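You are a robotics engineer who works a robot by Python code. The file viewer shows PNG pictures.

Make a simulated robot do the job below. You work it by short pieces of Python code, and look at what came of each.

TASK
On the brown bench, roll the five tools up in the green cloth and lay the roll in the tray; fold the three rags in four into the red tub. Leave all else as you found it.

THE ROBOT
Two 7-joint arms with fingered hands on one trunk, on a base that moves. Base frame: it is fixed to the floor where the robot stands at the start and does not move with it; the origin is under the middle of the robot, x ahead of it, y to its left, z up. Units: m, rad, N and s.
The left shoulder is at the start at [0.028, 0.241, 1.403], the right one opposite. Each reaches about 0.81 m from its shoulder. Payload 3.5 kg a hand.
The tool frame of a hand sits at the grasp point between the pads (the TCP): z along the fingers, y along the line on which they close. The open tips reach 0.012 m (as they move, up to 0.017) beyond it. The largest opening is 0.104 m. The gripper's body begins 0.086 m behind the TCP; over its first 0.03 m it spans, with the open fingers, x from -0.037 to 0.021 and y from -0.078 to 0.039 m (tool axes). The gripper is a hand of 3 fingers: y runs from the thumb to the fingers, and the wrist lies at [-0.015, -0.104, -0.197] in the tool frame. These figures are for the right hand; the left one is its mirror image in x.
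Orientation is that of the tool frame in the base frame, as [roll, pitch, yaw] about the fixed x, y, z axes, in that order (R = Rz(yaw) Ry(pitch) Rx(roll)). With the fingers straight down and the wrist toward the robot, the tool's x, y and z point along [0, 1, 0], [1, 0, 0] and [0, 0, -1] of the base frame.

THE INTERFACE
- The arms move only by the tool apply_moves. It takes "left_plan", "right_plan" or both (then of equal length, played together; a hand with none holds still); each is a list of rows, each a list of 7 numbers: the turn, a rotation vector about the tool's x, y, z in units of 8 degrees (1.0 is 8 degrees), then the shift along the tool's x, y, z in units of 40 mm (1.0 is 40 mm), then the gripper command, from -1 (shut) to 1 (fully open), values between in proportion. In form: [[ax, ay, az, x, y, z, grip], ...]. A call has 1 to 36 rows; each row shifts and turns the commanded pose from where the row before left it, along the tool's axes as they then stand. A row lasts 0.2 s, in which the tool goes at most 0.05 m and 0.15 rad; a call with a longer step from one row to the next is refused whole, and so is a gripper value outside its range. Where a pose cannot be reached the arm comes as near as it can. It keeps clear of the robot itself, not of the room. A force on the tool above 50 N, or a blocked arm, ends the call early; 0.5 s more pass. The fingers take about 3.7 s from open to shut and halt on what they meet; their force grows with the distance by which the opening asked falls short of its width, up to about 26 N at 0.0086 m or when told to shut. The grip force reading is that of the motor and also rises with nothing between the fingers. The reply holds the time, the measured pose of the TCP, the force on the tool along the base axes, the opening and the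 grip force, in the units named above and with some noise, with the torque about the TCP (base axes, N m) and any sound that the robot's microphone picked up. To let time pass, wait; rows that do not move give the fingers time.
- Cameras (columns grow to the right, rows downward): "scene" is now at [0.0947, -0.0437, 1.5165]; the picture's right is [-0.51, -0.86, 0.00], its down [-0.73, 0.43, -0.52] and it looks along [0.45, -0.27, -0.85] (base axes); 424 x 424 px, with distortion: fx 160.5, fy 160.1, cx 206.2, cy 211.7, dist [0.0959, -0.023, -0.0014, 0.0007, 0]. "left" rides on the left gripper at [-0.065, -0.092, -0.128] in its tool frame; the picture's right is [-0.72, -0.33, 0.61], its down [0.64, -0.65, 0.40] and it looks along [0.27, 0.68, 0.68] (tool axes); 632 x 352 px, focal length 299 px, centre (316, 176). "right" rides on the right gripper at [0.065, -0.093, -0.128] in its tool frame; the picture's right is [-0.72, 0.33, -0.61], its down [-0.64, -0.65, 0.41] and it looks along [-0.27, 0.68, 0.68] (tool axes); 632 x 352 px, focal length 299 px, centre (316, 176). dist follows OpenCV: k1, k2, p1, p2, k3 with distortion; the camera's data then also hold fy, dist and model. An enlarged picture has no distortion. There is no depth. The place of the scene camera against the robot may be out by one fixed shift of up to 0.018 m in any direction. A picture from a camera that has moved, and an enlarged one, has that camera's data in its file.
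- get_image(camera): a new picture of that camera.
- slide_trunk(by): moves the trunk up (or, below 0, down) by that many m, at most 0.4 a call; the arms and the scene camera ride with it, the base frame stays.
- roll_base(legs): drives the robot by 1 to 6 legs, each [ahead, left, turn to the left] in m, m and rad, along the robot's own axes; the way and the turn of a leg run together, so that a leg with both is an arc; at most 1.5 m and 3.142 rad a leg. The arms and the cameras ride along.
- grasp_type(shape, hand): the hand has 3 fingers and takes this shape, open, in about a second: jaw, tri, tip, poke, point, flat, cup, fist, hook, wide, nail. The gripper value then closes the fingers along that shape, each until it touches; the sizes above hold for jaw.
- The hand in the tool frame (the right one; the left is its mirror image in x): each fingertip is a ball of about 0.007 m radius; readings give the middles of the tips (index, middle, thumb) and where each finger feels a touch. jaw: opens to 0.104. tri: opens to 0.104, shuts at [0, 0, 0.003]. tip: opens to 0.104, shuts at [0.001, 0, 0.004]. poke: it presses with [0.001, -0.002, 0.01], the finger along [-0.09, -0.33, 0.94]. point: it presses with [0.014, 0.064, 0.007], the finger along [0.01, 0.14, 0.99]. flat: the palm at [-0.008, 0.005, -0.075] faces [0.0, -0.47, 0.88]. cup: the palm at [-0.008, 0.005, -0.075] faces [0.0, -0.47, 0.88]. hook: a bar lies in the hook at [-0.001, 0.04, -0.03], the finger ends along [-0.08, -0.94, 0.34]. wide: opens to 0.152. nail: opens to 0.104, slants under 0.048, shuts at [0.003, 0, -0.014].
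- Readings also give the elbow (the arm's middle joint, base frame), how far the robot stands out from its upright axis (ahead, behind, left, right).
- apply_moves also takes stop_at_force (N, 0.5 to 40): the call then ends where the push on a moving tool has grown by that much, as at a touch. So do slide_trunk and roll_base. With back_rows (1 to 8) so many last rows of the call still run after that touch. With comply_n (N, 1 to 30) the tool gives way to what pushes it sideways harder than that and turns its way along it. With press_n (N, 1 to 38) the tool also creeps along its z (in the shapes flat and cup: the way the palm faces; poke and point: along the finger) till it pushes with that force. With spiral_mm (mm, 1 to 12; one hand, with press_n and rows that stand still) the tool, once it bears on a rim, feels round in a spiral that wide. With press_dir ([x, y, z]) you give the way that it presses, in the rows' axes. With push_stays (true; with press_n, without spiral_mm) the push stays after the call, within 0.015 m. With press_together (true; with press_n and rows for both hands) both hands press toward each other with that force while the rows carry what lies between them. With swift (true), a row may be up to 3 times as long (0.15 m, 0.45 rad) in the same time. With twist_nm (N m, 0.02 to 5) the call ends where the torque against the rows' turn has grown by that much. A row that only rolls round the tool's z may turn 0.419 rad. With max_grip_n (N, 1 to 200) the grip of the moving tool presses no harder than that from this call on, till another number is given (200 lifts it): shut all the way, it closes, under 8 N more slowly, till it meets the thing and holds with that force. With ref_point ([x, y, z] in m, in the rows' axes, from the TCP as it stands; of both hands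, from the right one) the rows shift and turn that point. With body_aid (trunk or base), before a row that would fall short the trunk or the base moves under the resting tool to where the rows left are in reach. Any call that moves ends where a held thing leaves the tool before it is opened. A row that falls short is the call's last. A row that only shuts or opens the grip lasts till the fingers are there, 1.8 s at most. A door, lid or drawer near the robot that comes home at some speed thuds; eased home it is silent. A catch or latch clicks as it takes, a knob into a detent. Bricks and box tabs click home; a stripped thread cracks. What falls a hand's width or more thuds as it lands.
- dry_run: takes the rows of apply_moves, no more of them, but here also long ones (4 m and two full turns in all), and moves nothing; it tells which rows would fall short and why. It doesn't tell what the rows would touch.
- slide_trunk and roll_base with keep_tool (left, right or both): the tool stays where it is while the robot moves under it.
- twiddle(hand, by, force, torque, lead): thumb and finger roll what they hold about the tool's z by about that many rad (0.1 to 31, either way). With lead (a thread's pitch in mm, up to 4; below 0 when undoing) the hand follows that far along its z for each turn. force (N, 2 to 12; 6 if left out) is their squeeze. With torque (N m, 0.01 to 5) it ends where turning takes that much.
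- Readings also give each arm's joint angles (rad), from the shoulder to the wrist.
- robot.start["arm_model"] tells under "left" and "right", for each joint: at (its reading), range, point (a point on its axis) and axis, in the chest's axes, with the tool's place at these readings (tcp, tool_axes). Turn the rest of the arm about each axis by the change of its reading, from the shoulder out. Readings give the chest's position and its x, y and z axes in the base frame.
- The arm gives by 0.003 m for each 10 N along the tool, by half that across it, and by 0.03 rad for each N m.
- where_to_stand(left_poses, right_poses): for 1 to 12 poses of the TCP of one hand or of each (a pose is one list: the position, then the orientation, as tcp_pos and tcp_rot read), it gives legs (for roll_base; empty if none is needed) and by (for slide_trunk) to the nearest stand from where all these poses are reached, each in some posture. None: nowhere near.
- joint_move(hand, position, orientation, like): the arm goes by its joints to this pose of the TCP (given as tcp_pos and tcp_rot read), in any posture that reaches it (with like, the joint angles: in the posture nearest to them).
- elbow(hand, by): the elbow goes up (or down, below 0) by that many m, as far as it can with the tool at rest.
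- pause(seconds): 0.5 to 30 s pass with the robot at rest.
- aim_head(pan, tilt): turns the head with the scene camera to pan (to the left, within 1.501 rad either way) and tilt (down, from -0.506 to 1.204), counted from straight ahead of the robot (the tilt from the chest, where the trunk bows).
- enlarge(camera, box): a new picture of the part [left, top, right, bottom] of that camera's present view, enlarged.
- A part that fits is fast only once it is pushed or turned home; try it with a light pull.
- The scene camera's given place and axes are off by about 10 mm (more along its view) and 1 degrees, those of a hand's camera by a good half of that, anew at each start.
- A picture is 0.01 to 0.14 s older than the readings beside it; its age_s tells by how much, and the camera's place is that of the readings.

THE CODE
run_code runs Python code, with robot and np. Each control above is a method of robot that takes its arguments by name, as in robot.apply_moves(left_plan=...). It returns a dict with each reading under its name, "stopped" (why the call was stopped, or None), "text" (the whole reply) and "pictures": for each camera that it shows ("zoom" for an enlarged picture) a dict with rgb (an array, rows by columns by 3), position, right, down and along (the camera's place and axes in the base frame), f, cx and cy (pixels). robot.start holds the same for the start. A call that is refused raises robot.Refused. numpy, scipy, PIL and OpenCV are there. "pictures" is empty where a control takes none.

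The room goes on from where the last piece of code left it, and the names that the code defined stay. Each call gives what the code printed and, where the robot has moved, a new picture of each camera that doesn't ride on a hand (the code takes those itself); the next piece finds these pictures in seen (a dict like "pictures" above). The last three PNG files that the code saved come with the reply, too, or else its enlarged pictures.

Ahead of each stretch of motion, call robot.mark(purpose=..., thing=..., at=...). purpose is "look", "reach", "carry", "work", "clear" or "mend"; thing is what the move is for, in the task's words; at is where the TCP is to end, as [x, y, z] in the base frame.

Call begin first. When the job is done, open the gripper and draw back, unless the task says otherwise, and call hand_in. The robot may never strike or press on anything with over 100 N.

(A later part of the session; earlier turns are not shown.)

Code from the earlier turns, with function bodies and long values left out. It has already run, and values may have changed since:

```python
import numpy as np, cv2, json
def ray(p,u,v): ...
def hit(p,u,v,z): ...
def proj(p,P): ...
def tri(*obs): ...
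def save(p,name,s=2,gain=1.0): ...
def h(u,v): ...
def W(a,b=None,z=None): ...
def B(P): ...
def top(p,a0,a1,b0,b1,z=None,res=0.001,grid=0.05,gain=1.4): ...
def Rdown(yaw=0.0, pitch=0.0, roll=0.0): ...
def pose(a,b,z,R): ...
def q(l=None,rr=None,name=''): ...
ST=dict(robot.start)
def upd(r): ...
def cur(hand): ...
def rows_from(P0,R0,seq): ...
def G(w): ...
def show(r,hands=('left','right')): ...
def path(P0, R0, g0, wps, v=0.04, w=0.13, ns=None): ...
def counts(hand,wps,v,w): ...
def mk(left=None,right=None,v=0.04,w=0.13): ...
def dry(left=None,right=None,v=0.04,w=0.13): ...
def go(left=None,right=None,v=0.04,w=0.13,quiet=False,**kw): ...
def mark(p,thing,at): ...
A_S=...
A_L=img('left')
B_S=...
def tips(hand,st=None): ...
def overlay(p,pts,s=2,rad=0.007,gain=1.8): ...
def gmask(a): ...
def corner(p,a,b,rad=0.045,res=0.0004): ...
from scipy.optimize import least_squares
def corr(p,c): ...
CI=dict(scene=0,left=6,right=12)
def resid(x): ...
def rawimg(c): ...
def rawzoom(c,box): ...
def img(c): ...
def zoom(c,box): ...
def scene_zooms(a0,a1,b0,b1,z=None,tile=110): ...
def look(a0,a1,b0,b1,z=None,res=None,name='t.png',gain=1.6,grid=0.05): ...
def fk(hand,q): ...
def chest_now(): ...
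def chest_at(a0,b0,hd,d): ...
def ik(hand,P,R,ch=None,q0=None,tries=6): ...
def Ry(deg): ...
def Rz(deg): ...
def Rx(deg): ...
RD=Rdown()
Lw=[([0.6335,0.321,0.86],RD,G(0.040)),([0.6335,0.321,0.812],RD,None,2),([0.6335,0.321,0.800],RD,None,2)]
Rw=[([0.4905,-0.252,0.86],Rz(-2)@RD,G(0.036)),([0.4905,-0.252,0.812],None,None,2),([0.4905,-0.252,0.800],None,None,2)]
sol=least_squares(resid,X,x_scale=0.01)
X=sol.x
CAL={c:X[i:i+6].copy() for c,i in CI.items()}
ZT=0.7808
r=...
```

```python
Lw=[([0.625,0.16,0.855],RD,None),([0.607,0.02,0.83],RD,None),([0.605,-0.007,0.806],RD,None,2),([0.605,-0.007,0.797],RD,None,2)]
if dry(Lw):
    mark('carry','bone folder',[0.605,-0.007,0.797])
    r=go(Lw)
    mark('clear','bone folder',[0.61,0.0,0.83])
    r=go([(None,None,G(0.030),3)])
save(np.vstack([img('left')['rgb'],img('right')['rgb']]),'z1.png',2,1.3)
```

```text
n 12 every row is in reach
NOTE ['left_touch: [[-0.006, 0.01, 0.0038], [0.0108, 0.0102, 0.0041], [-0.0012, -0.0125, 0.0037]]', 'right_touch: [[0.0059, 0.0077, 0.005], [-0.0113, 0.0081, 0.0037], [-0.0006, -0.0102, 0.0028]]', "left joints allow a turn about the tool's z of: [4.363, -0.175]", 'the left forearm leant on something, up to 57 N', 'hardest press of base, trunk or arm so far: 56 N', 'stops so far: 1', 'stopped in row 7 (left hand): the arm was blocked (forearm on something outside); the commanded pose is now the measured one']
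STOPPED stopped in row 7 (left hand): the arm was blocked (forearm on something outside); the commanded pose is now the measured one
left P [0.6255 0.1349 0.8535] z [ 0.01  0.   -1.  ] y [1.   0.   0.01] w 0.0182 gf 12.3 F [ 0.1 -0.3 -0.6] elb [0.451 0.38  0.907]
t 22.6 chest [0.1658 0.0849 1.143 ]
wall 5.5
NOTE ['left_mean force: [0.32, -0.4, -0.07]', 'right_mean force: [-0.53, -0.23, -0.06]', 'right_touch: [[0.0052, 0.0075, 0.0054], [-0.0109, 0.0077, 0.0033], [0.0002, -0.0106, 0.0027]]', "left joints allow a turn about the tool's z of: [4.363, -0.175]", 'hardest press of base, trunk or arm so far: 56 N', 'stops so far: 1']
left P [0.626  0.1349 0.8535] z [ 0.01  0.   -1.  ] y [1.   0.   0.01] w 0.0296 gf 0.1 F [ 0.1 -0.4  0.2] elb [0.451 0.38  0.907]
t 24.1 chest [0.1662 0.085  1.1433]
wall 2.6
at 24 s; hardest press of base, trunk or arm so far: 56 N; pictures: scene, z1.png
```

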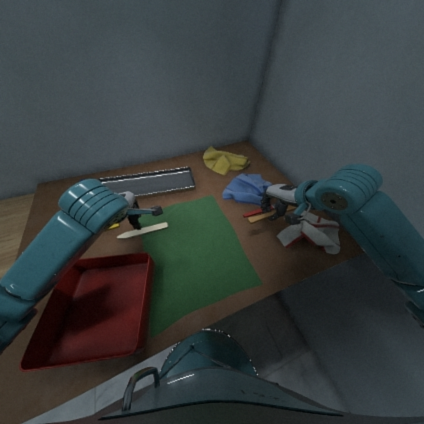

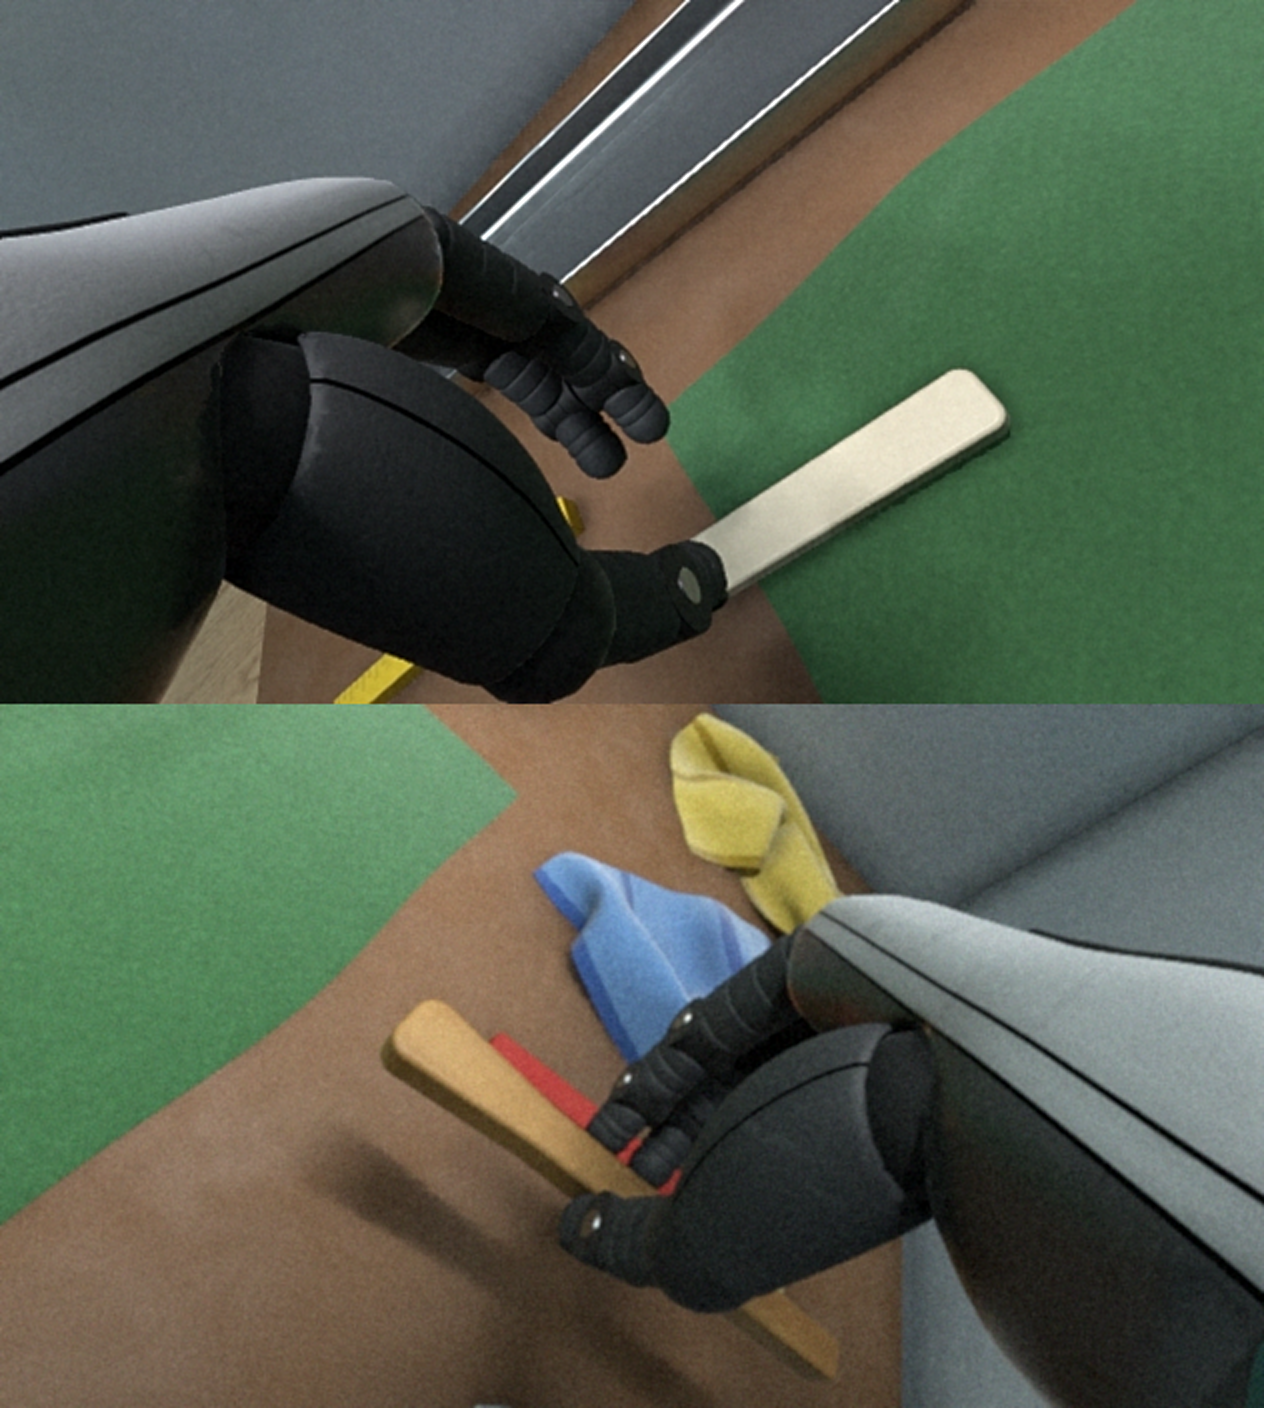

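```python
ps=look(0.3,1.02,-0.5,0.5,z=ZT+0.005,res=0.001)
save(zoom('scene',[0,170,200,400]),'z1.png',2,1.8)
# tub rim from the earlier pictures
qa=corr(A_S[1],CAL['scene']);qb=corr(B_S[1],CAL['scene'])
for zz in (0.06,0.07,0.08):
    ta=top(qa,0.3,0.65,0.15,0.5,z=ZT+zz,res=0.001,grid=0);tb=top(qb,0.3,0.65,0.15,0.5,z=ZT+zz,res=0.001,grid=0);tc=top(corr(A_L,CAL['left']),0.3,0.65,0.15,0.5,z=ZT+zz,res=0.001,grid=0);td=top(ps,0.3,0.65,0.15,0.5,z=ZT+zz,res=0.001)
    row=np.hstack([ta,tb,tc,td]); rows=row if zz==0.06 else np.vstack([rows,row])
save(rows,'z2.png',1)
```

```text
t.png res 0.001 a1 1.02 b1 0.5
at 24 s; hardest press of base, trunk or arm so far: 56 N; pictures: t.png, z1.png, z2.png
```

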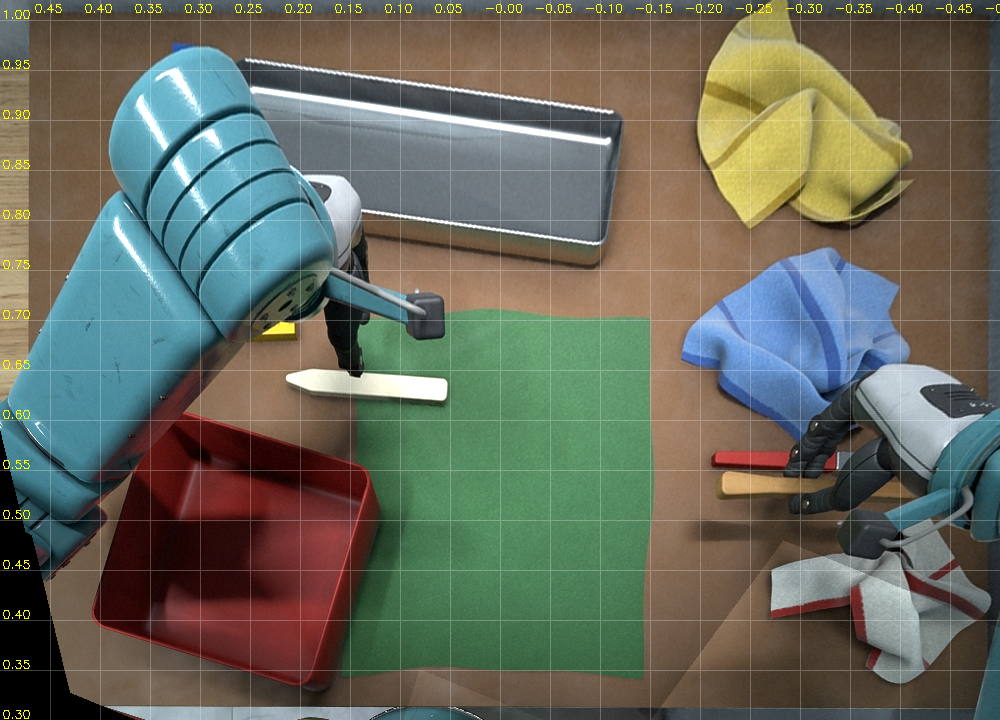

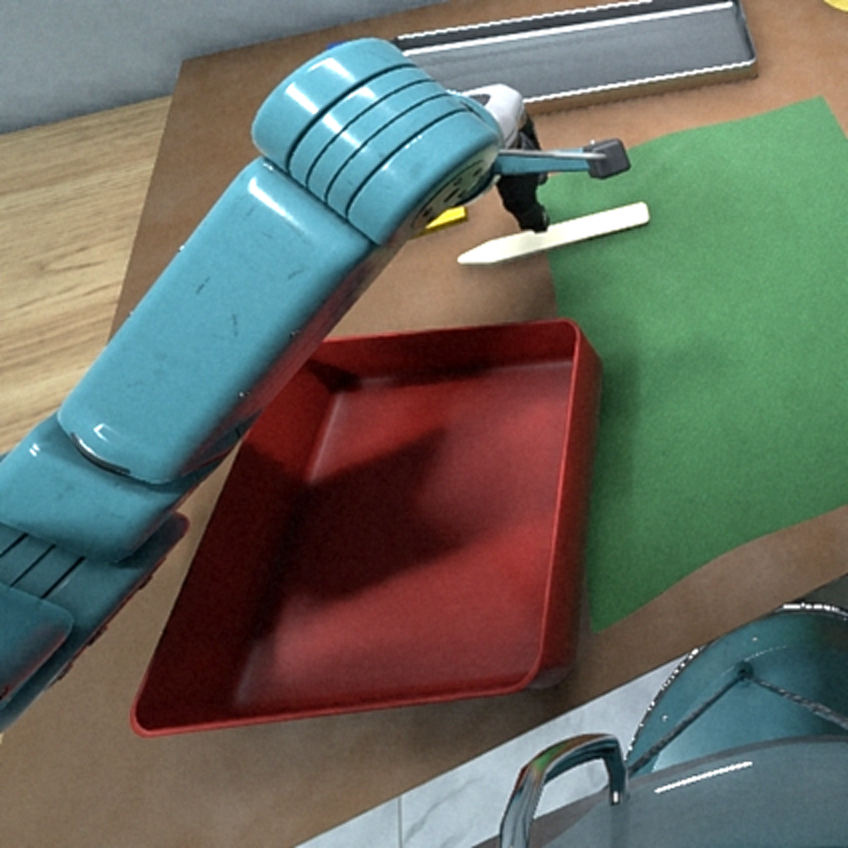

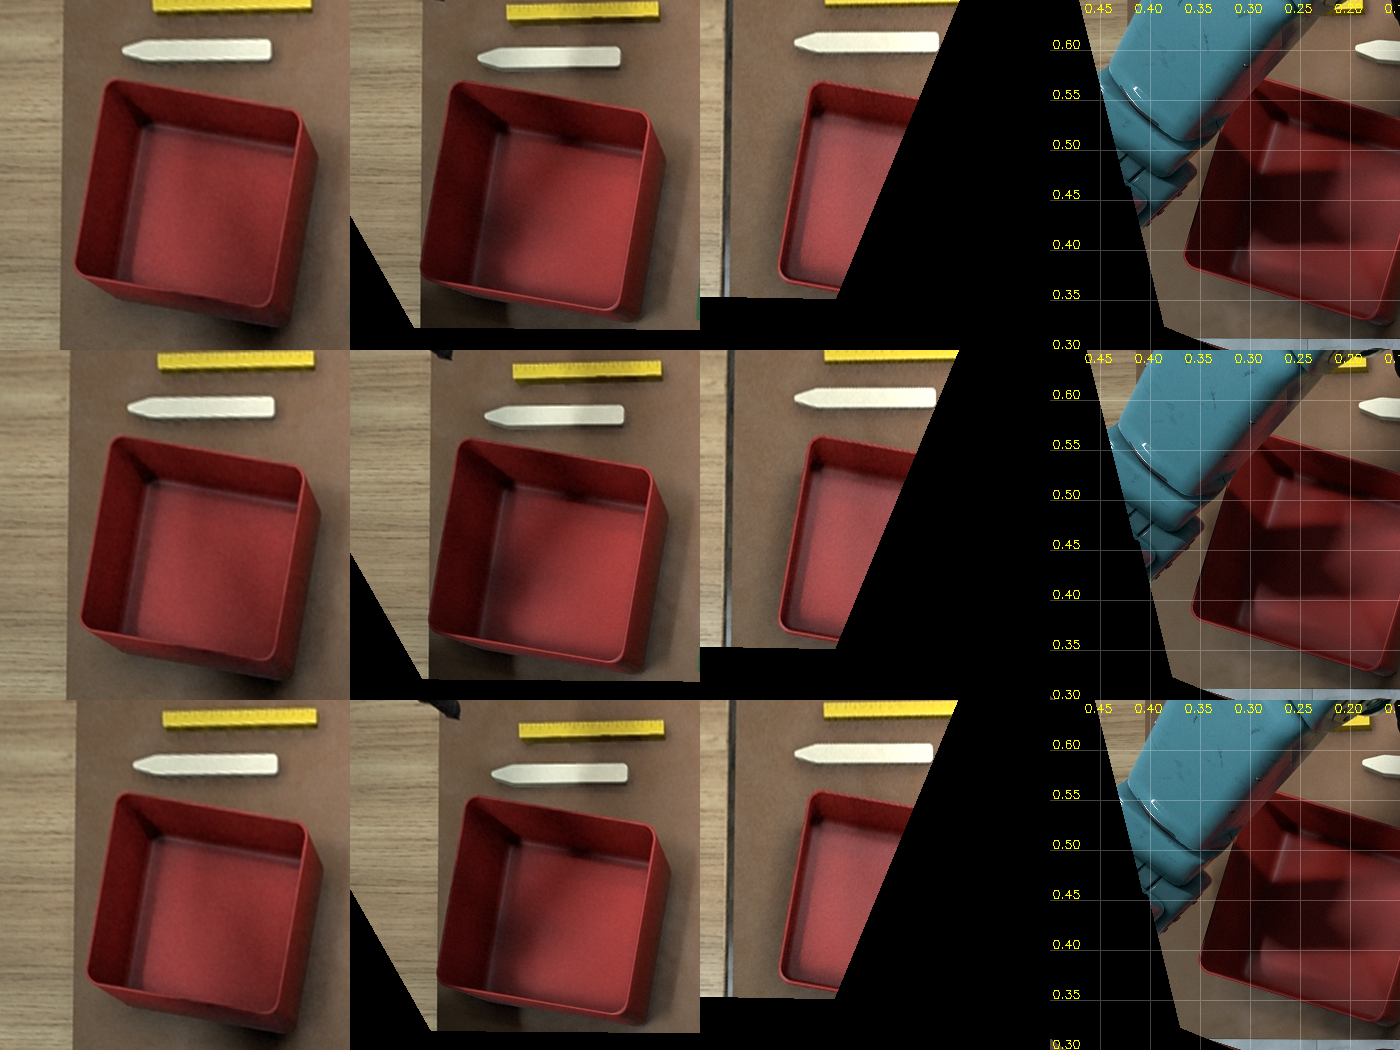

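```python
_go=go
class Halt(Exception): pass
def go(*a,allow=False,**kw):
    r=_go(*a,**kw)
    if r['stopped'] and not allow: raise Halt(r['stopped'])
    return r
def trunk(by,**kw):
    r=upd(robot.slide_trunk(by=by,**kw)); show(r)
    if r['stopped']: raise Halt(r['stopped'])
    return r
mark('mend','red tub',cur('left')[0])
r=trunk(0.11,keep_tool='both'); print(r['left_joint angles'],r['right_joint angles'],r['trunk travel left (down, up)'])
save(top(img('left'),0.55,0.75,0.0,0.25,z=ZT+0.008,res=0.0003),'tl.png',1)
ps=look(0.3,0.75,-0.05,0.45,z=ZT+0.07,res=0.0007)
ps=look(0.55,0.75,0.0,0.25,z=ZT+0.008,res=0.0003,name='tr.png')
```

```text
left P [0.6258 0.135  0.8526] z [ 0.01  0.   -1.  ] y [1.   0.01 0.01] w 0.0296 gf 0.0 F [-0.  -0.4  0. ] elb [0.397 0.396 1.003]
right P [ 0.5007 -0.2509  0.8502] z [-0. -0. -1.] y [ 1.   -0.04 -0.  ] w 0.0118 gf 12.3 F [-0.8  0.5 -0.4] elb [ 0.123 -0.314  1.013]
t 26.4 chest [0.1362 0.0968 1.2517]
[0.44, 0.52, -0.695, 1.925, 0.037, -1.543, 1.107] [0.471, 0.559, -0.59, 1.792, 0.487, -1.162, 0.311] [-0.347, 0.407]
t.png res 0.0007 a1 0.75 b1 0.45
tr.png res 0.0003 a1 0.75 b1 0.25
at 26 s; hardest press of base, trunk or arm so far: 56 N; pictures: scene, tl.png, t.png, tr.png
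```

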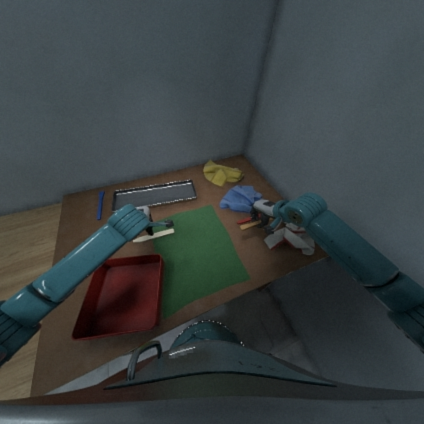

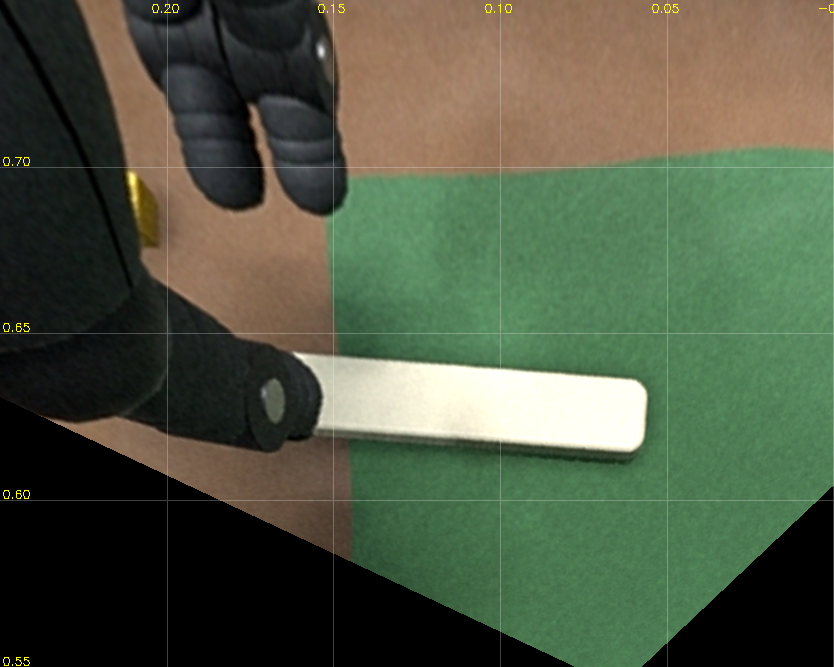

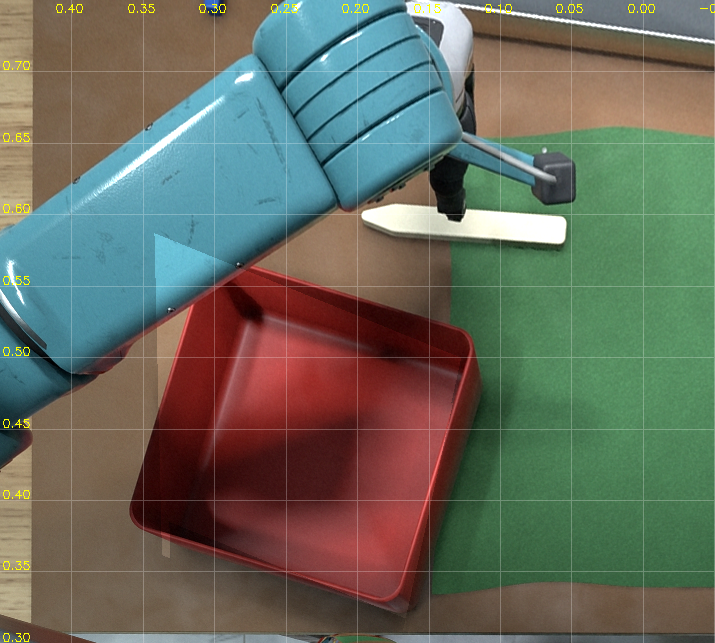

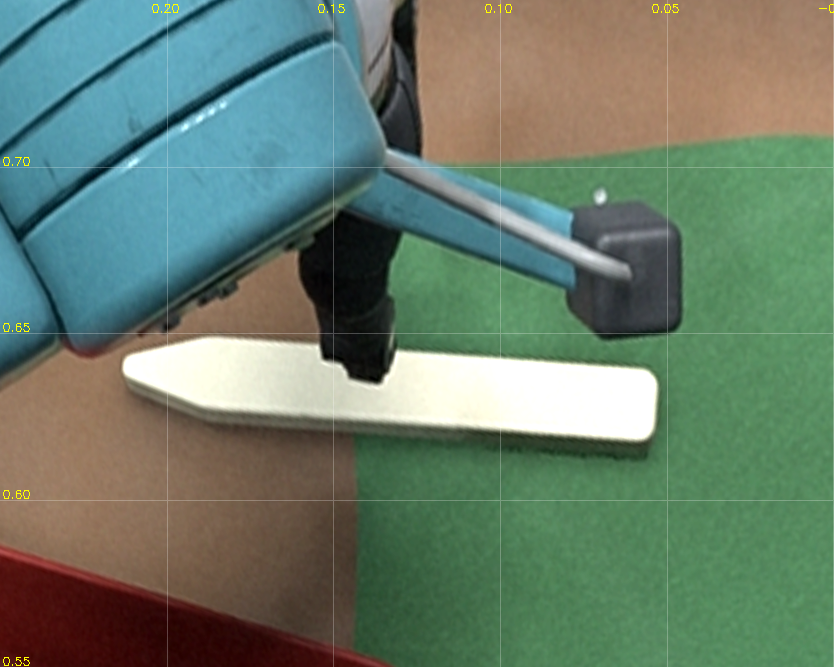

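```python
Rf=Rz(-4.3)@RD
mark('mend','bone folder',[0.632,0.133,0.795])
r=go([([0.632,0.133,0.812],Rf,G(0.036),2),([0.632,0.133,0.7948],Rf,None,3)])
r=go([(None,None,-1,3)],max_grip_n=12)
if not ST['left_gripper_width']>0.014: raise Halt('no hold')
mark('carry','bone folder',[0.605,0.003,0.797])
r=go([([0.632,0.131,0.812],Rf,None,2),([0.607,0.02,0.815],RD,None),([0.605,0.003,0.803],RD,None,1),([0.605,0.003,0.7965],RD,None,1)])
save(img('left'),'z1.png',2,1.3)
```

```text
NOTE ['right_touch: [[0.0062, 0.0083, 0.0046], [-0.0106, 0.0079, 0.0039], [0.0003, -0.0098, 0.0032]]', "left joints allow a turn about the tool's z of: [2.793, -2.269]", 'hardest press of base, trunk or arm so far: 56 N', 'stops so far: 1']
left P [0.6321 0.1333 0.7958] z [ 0.  0. -1.] y [ 1.   -0.08  0.  ] w 0.0353 gf 0.0 F [ 0.1 -0.3  0.6] elb [0.387 0.397 0.997]
t 27.7 chest [0.1362 0.0969 1.2518]
wall 3.1
NOTE ['left_mean force: [0.23, -0.3, 2.38]', 'left_touch: [[-0.0049, 0.0054, 0.0039], [0.0107, 0.0086, 0.0042], [0.004, -0.0131, 0.0083]]', 'right_mean force: [-0.5, 0.47, -0.2]', 'right_touch: [[0.0049, 0.008, 0.0045], [-0.0112, 0.0069, 0.0038], [0.0, -0.01, 0.0033]]', "left joints allow a turn about the tool's z of: [2.793, -2.269]", 'hardest press of base, trunk or arm so far: 56 N', 'stops so far: 1']
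left P [0.6333 0.1332 0.7987] z [ 0.01  0.   -1.  ] y [ 1.   -0.08  0.01] w 0.0133 gf 12.3 F [ 1.5 -0.3  5.5] elb [0.388 0.398 0.998]
t 29.9 chest [0.136  0.0968 1.2518]
wall 17.1
Traceback (most recent call last):
  File "code26", line 6, in <module>
    if not ST['left_gripper_width']>0.014: raise Halt('no hold')
                                           ^^^^^^^^^^^^^^^^^^^^^
Halt: no hold
at 30 s; hardest press of base, trunk or arm so far: 56 N; pictures: scene
```

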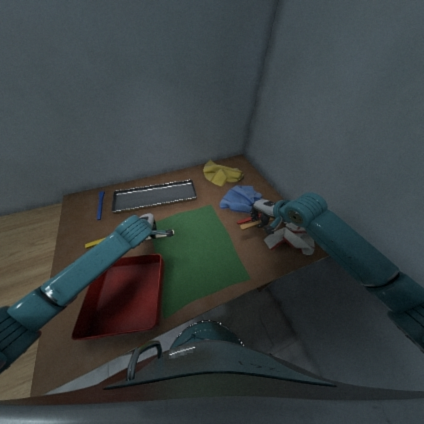

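```python
save(img('left'),'z1.png',2,1.5); save(zoom('left',[250,150,470,340]),'z2.png',2,2.0); print(ST['left_fingertips'])
```

```text
[[-0.0061, 0.0115, 0.0029], [0.0115, 0.0129, 0.0028], [0.0011, -0.013, 0.0024]]
at 30 s; hardest press of base, trunk or arm so far: 56 N; pictures: z1.png, z2.png
```

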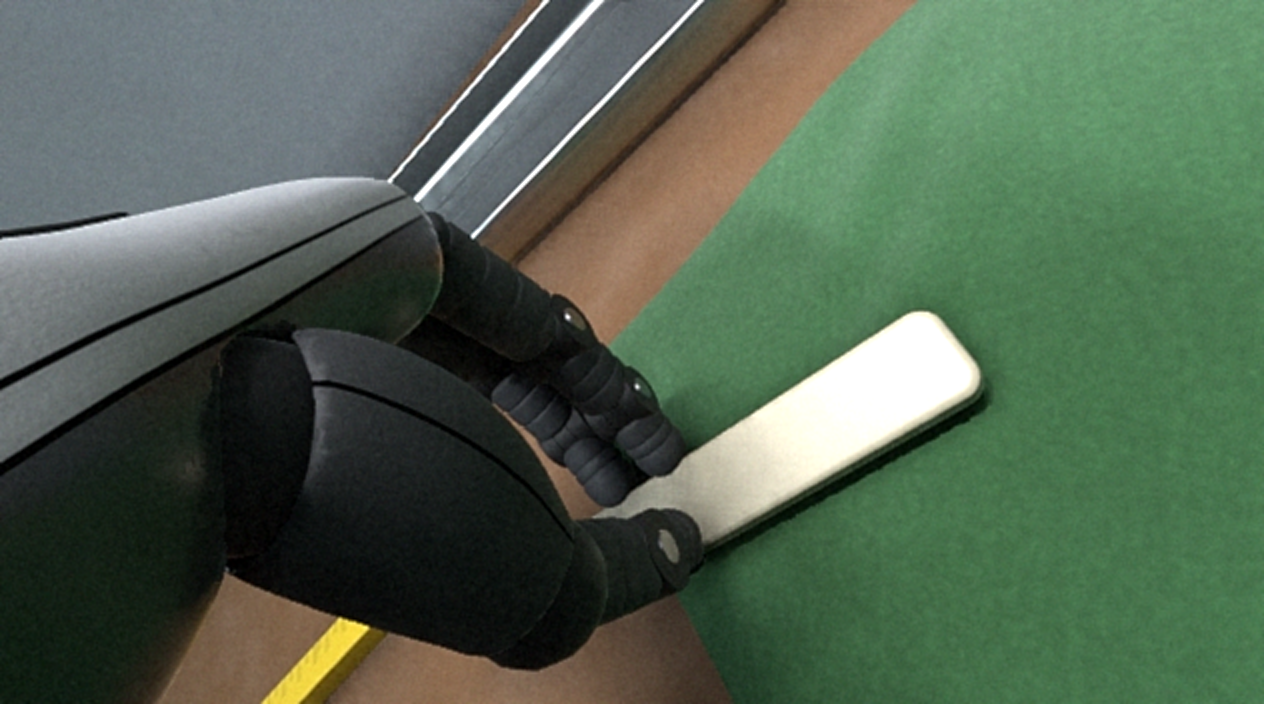

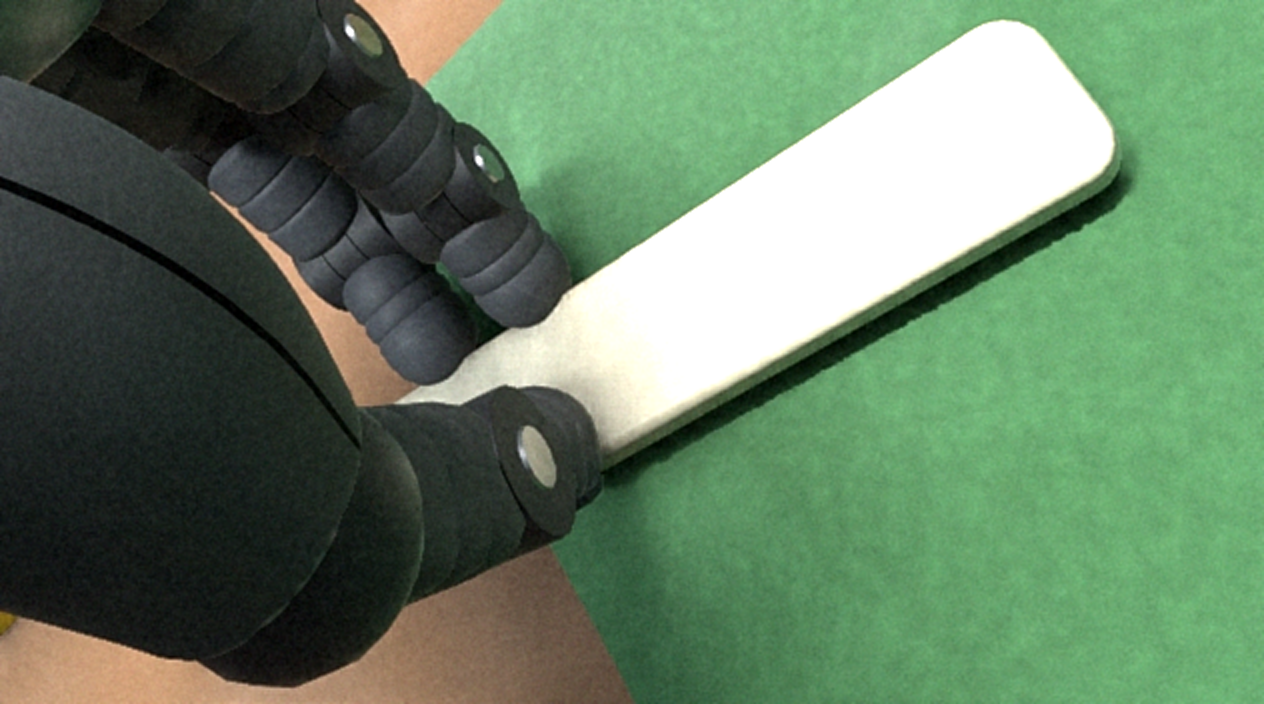

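```python
mark('mend','bone folder',[0.632,0.133,0.793])
r=go([([0.632,0.133,0.7965],Rf,G(0.029),2),([0.632,0.133,0.7935],Rf,None,1),(None,None,None,3)],press_n=3)
r=go([(None,None,-1,4)],max_grip_n=6,press_n=3)
print(ST['left_fingertips'])
save(zoom('left',[250,150,470,340]),'z2.png',2,1.6)
```

```text
NOTE ['left_mean force: [-0.02, -0.22, 1.23]', 'right_mean force: [-0.56, 0.59, -0.13]', 'right_touch: [[0.0051, 0.0085, 0.0041], [-0.0112, 0.0065, 0.0038], [0.0008, -0.0091, 0.003]]', "left joints allow a turn about the tool's z of: [2.793, -2.269]", 'hardest press of base, trunk or arm so far: 56 N', 'stops so far: 1']
left P [0.6311 0.1326 0.793 ] z [-0. -0. -1.] y [ 1.   -0.08 -0.  ] w 0.0304 gf 0.1 F [ 0.4 -0.2  2.3] elb [0.386 0.397 0.996]
t 31.7 chest [0.1359 0.0969 1.2518]
wall 8.6
NOTE ['left_mean force: [0.38, -0.88, 3.33]', 'left_touch: [[-0.0051, 0.0097, 0.0033], [0.011, 0.0088, 0.0041], [-0.0002, -0.0136, 0.003]]', 'right_mean force: [-0.56, 0.57, -0.18]', 'right_touch: [[0.006, 0.0076, 0.0052], [-0.0105, 0.0086, 0.0043], [0.0002, -0.0097, 0.0026]]', "left joints allow a turn about the tool's z of: [2.793, -2.269]", 'hardest press of base, trunk or arm so far: 56 N', 'stops so far: 1']
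left P [0.6308 0.1322 0.7931] z [-0.01 -0.   -1.  ] y [ 1.   -0.08 -0.01] w 0.0171 gf 6.1 F [ 0.7 -0.8  3.4] elb [0.386 0.397 0.996]
t 33.4 chest [0.136  0.0968 1.2518]
wall 12.3
[[-0.0062, 0.0143, 0.0039], [0.0112, 0.0155, 0.0041], [-0.0003, -0.0195, 0.003]]
at 33 s; hardest press of base, trunk or arm so far: 56 N; pictures: scene, z2.png
```

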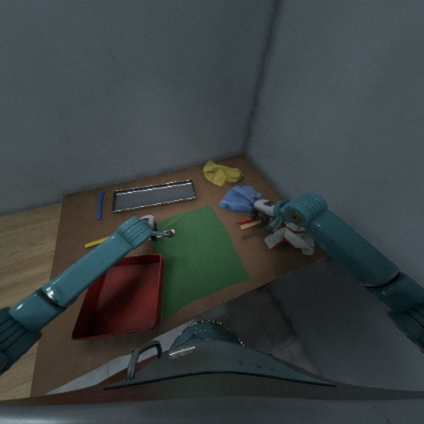

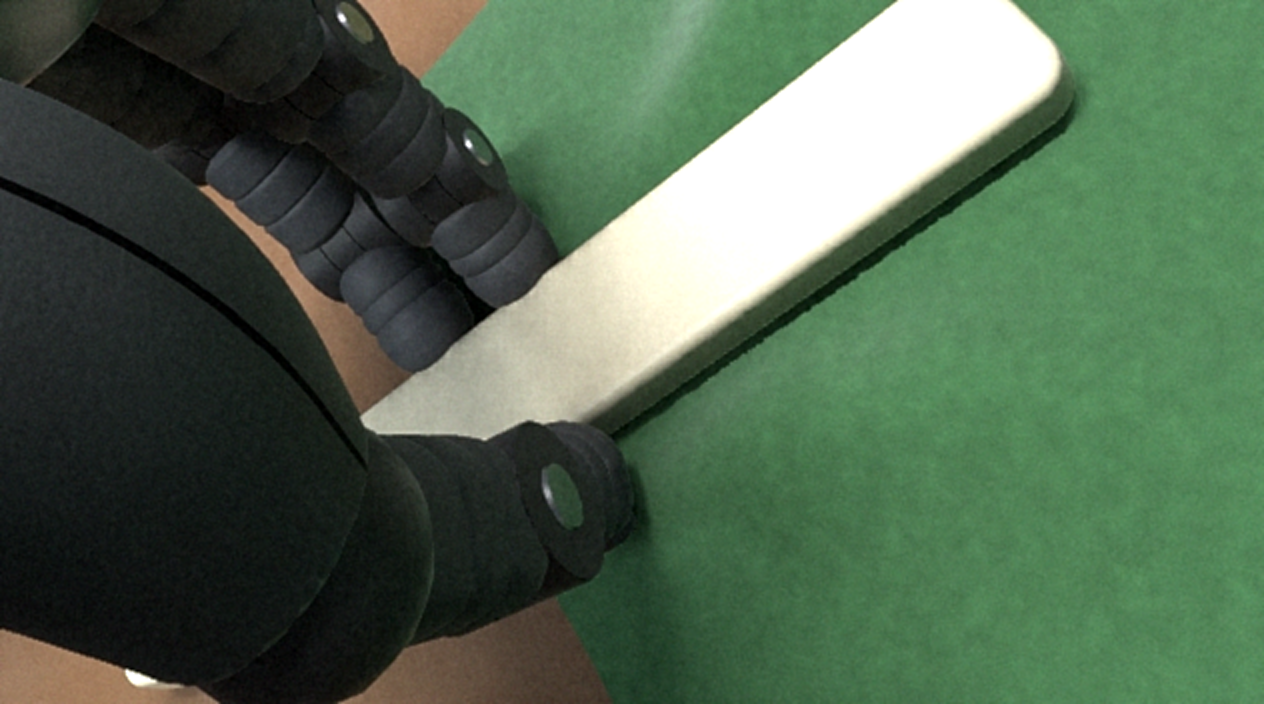

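```python
mark('carry','bone folder',[0.607,0.003,0.797])
r=go([([0.631,0.131,0.812],Rf,None,3)])
p=img('left'); save(p,'z1.png',2,1.3)
```

```text
NOTE ['left_touch: [[-0.0061, 0.0094, 0.0029], [0.0104, 0.009, 0.0037], [-0.0007, -0.0132, 0.0031]]', 'right_touch: [[0.0059, 0.0085, 0.0051], [-0.0112, 0.0079, 0.0041], [-0.0004, -0.0095, 0.0034]]', "left joints allow a turn about the tool's z of: [3.142, -2.618]", 'hardest press of base, trunk or arm so far: 56 N', 'stops so far: 1']
left P [0.6311 0.132  0.811 ] z [ 0.01  0.   -1.  ] y [ 1.   -0.08  0.01] w 0.0167 gf 5.8 F [ 0.1  0.  -0.9] elb [0.389 0.398 0.998]
t 34.3 chest [0.1362 0.0969 1.2518]
wall 5.2
at 34 s; hardest press of base, trunk or arm so far: 56 N; pictures: scene, z1.png
```

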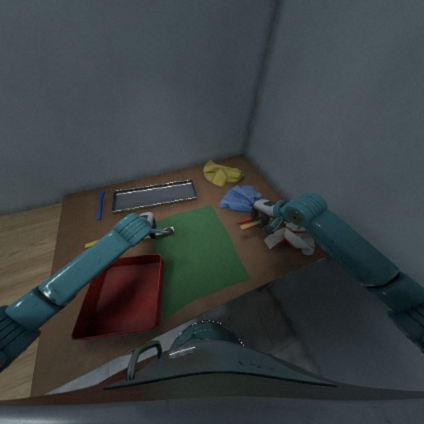

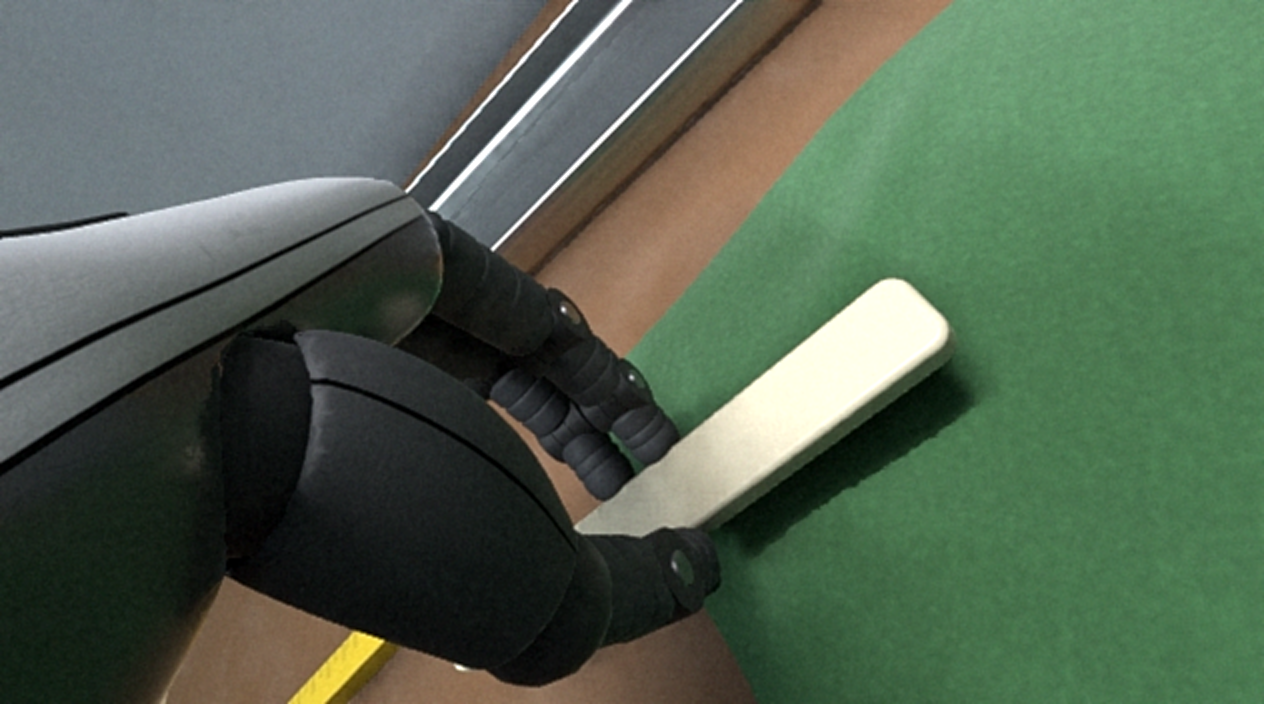

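```python
def axis_of(t,mask,a1,b1,res):
    n,lab,stt,_=cv2.connectedComponentsWithStats(mask.astype(np.uint8)); i=1+np.argmax(stt[1:,4]); y,x=np.nonzero(lab==i)
    P=np.stack([a1-y*res,b1-x*res],1); mu=P.mean(0); u=np.linalg.svd(P-mu,full_matrices=False)[2][0]; u=u*np.sign(u[1]); s=(P-mu)@u
    return mu,np.degrees(np.arctan2(-u[0],u[1])),s.min(),s.max()
t=top(p,0.59,0.68,0.045,0.11,z=0.808,res=0.0003,grid=0,gain=1); m=(t[...,0].astype(int)>150)&(t[...,2].astype(int)>130)
mu,ang,_,_=axis_of(t,m,0.68,0.11,0.0003); print(mu,ang)
Rp=Rz(-ang)@cur('left')[1] if abs(ang)<12 else RD
yaw=np.degrees(np.arctan2(Rp[1,1],Rp[0,1])); print(yaw); Rp=Rz(yaw)@RD
r=go([([0.625,0.06,0.815],Rp,None),([0.607,0.006,0.808],Rp,None),([0.607,0.003,0.7965],Rp,None,2)])
mark('clear','bone folder',[0.61,0.0,0.83])
r=go([(None,None,G(0.028),2)])
save(img('left'),'z1.png',2,1.3)
```

```text
[0.6234 0.0832] -6.625245932533692
2.224179210157174
NOTE ['left_touch: [[-0.0049, 0.0084, 0.004], [0.0106, 0.0085, 0.0049], [0.0004, -0.0135, 0.0029]]', 'right_touch: [[0.006, 0.0076, 0.0048], [-0.0106, 0.0083, 0.004], [0.0, -0.0092, 0.0035]]', "left joints allow a turn about the tool's z of: [2.443, -1.222]", 'hardest press of base, trunk or arm so far: 56 N', 'stops so far: 1']
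left P [0.6069 0.0028 0.7972] z [-0.01  0.   -1.  ] y [ 1.    0.04 -0.01] w 0.0167 gf 6.1 F [ 0.2  0.2 -0.1] elb [0.39  0.269 0.989]
t 36.0 chest [0.1362 0.0969 1.252 ]
wall 3.4
NOTE ['left_mean force: [-0.05, -0.26, -0.03]', 'right_mean force: [-0.07, 0.15, -0.62]', 'right_touch: [[0.0062, 0.0082, 0.0046], [-0.0105, 0.0072, 0.0041], [0.0002, -0.0099, 0.0023]]', "left joints allow a turn about the tool's z of: [2.443, -1.222]", 'hardest press of base, trunk or arm so far: 56 N', 'stops so far: 1']
left P [0.607  0.0029 0.7972] z [-0.01  0.   -1.  ] y [ 1.    0.04 -0.01] w 0.0262 gf 0.1 F [ 0.1 -0.5  0.3] elb [0.39  0.269 0.989]
t 37.4 chest [0.1361 0.0968 1.252 ]
wall 3.7
at 37 s; hardest press of base, trunk or arm so far: 56 N; pictures: scene, z1.png
```

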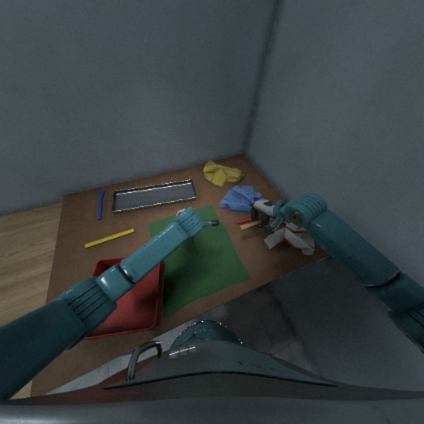

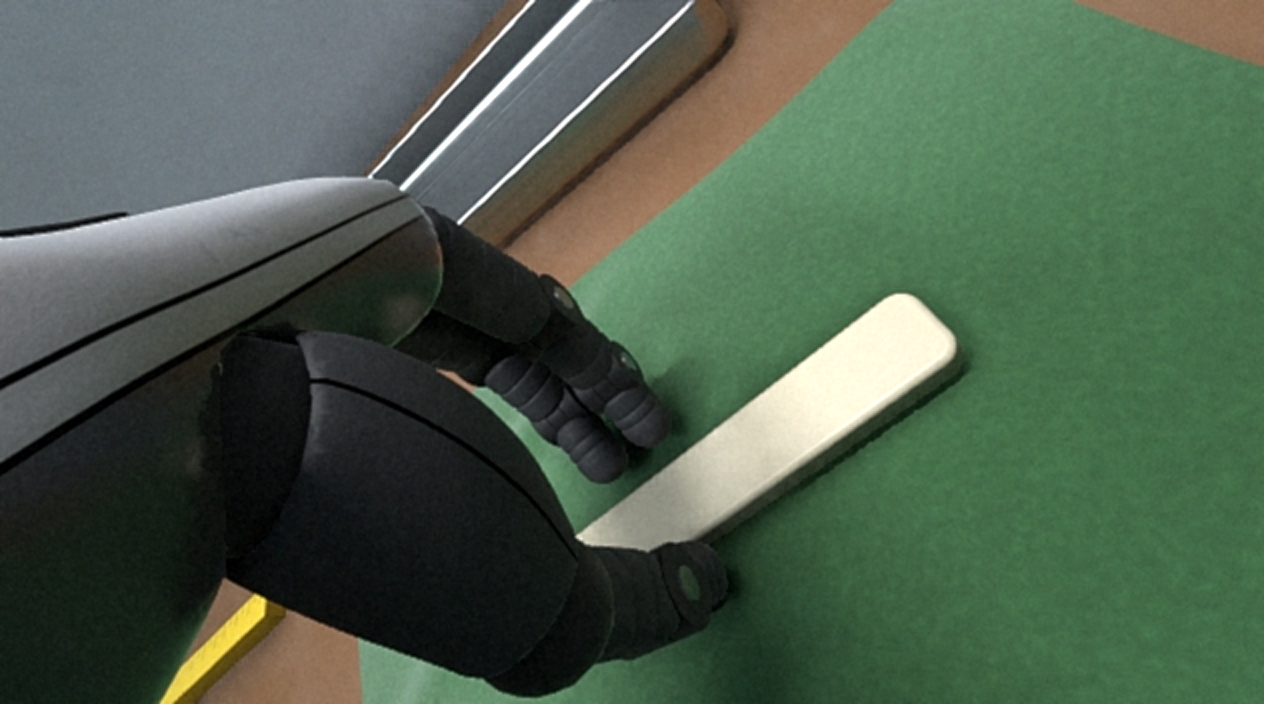

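```python
Rt=Rz(-107)@RD
Lw=[([0.607,0.003,0.83],Rp,None,2),([0.57,0.04,0.89],Rz(-30)@RD,G(0.04)),([0.4195,0.141,0.895],Rt,None)]
if dry(Lw+[([0.4195,0.141,0.835],Rt,None),([0.4355,0.2105,0.84],Rz(-99)@RD,None)]):
    mark('mend','red tub',[0.4195,0.141,0.835])
    r=go(Lw)
    save(top(img('left'),0.3,0.6,0.05,0.4,z=ZT+0.07,res=0.0005),'tl.png',1)
    ps=look(0.3,0.75,-0.2,0.45,z=ZT+0.008,res=0.0006)
    save(top(img('right'),0.45,0.75,-0.2,0.15,z=ZT+0.008,res=0.0004),'tr.png',1)
```

```text
n 22 every row is in reach
NOTE ['right_touch: [[0.0053, 0.0078, 0.0044], [-0.0117, 0.008, 0.0039], [0.0, -0.0103, 0.003]]', "left joints allow a turn about the tool's z of: [3.665, -0.524]", 'hardest press of base, trunk or arm so far: 56 N', 'stops so far: 1']
left P [0.4191 0.1406 0.8947] z [-0.   -0.01 -1.  ] y [-0.29 -0.96  0.01] w 0.0365 gf 0.1 F [ 0.2 -0.7  0. ] elb [0.415 0.513 1.101]
t 41.4 chest [0.1362 0.0969 1.2519]
wall 3.5
t.png res 0.0006 a1 0.75 b1 0.45
at 41 s; hardest press of base, trunk or arm so far: 56 N; pictures: scene, tl.png, t.png, tr.png
```

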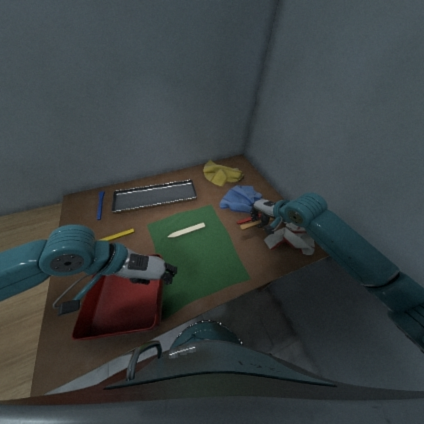

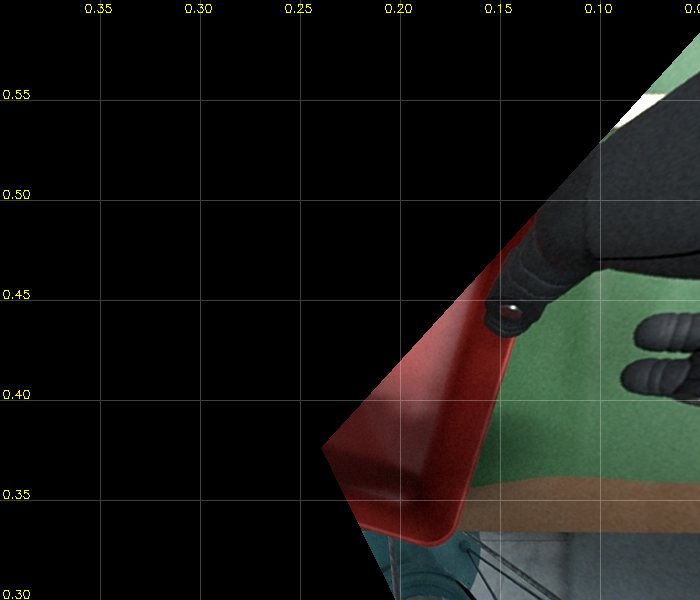

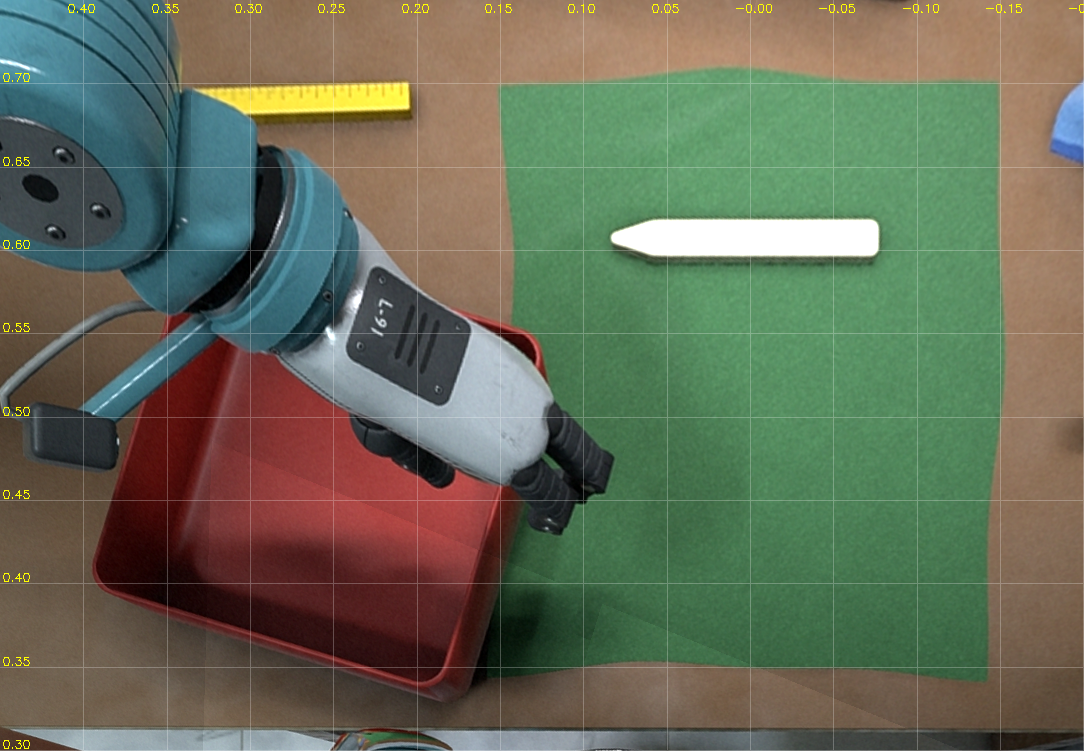

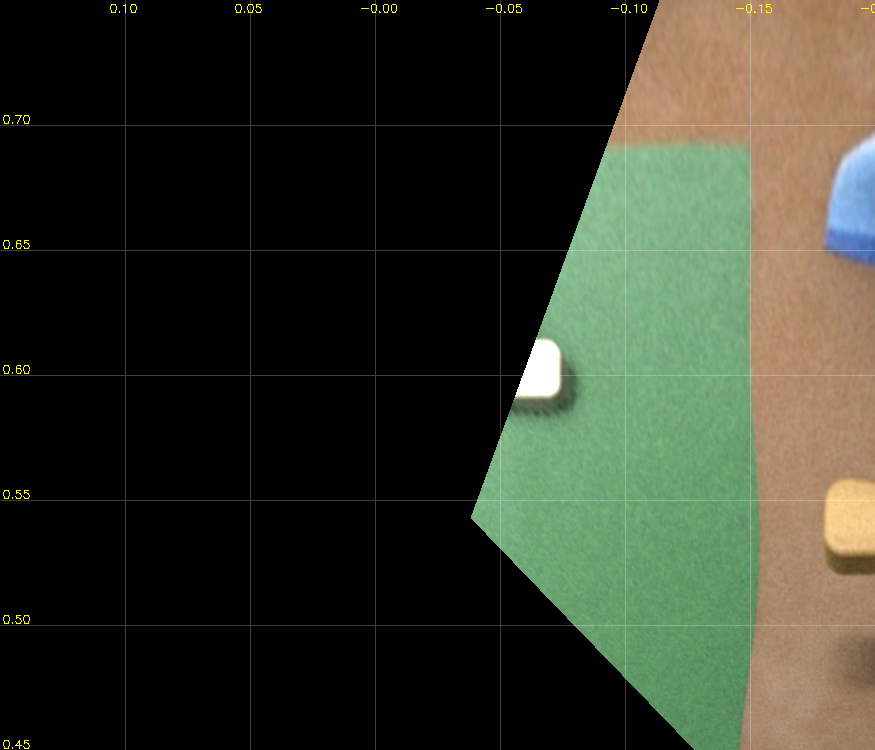

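```python
def go(*a,allow=False,**kw):
    r=_go(*a,quiet=True,**kw)
    hs=[k for k,x in zip(('left','right'),list(a)+[None,None]) if x is not None]+[k for k in('left','right') if kw.get(k) is not None]
    ex=[l for l in r['text'].split('\n') if l.split(':')[0] not in robot.start and l.strip() and not any(s in l for s in('joints allow','hardest press','stops so far','mean force'))and not any(l.startswith(o+'_touch') for o in('left','right') if o not in hs)]
    if ex: print('NOTE',ex)
    show(r,hs)
    if r['stopped'] and not allow: raise Halt(r['stopped'])
    return r
mark('mend','red tub',[0.4355,0.214,0.84])
r=go([([0.4195,0.146,0.836],Rt,G(0.026),3)])
r=go([(None,None,-1,2)],max_grip_n=14)
r=go([([0.4195,0.147,0.842],Rt,None,2),([0.4355,0.214,0.842],Rz(-99)@RD,None,5),([0.4355,0.214,0.836],None,None,2)])
r=go([(None,None,G(0.030),2)])
ps=look(0.3,0.75,-0.2,0.45,z=ZT+0.07,res=0.0007)
```

```text
left P [0.4197 0.1457 0.8353] z [ 0.  0. -1.] y [-0.29 -0.96 -0.  ] w 0.0262 gf 0.1 F [0.1 0.2 0.4] elb [0.403 0.51  1.083]
t 42.5 chest [0.1361 0.0967 1.2519]
NOTE ['left_touch: [[-0.0082, 0.0002, 0.0055], [0.0104, -0.0002, 0.0042], [-0.0008, -0.0039, 0.0021]]']
left P [0.4197 0.1458 0.8352] z [ 0.  0. -1.] y [-0.29 -0.96 -0.  ] w 0.0 gf 13.7 F [-0.2 -0.2  0.5] elb [0.403 0.51  1.083]
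t 44.3 chest [0.1362 0.0968 1.2518]
NOTE ['left_touch: [[-0.0042, -0.0014, 0.0056], [0.0099, 0.0003, 0.0054], [0.0, -0.0046, 0.0019]]']
left P [0.4352 0.2146 0.8367] z [ 0.    0.01 -1.  ] y [-0.15 -0.99 -0.01] w 0.0 gf 14.1 F [ 0.5 -0.6 -0.9] elb [0.384 0.559 1.143]
t 46.5 chest [0.1362 0.0969 1.2518]
left P [0.435  0.2144 0.8367] z [ 0. -0. -1.] y [-0.15 -0.99  0.  ] w 0.03 gf 0.0 F [ 0.3 -0.7 -0.2] elb [0.384 0.559 1.144]
t 48.1 chest [0.1361 0.0968 1.2519]
t.png res 0.0007 a1 0.75 b1 0.45
at 48 s; hardest press of base, trunk or arm so far: 56 N; pictures: scene, t.png
```

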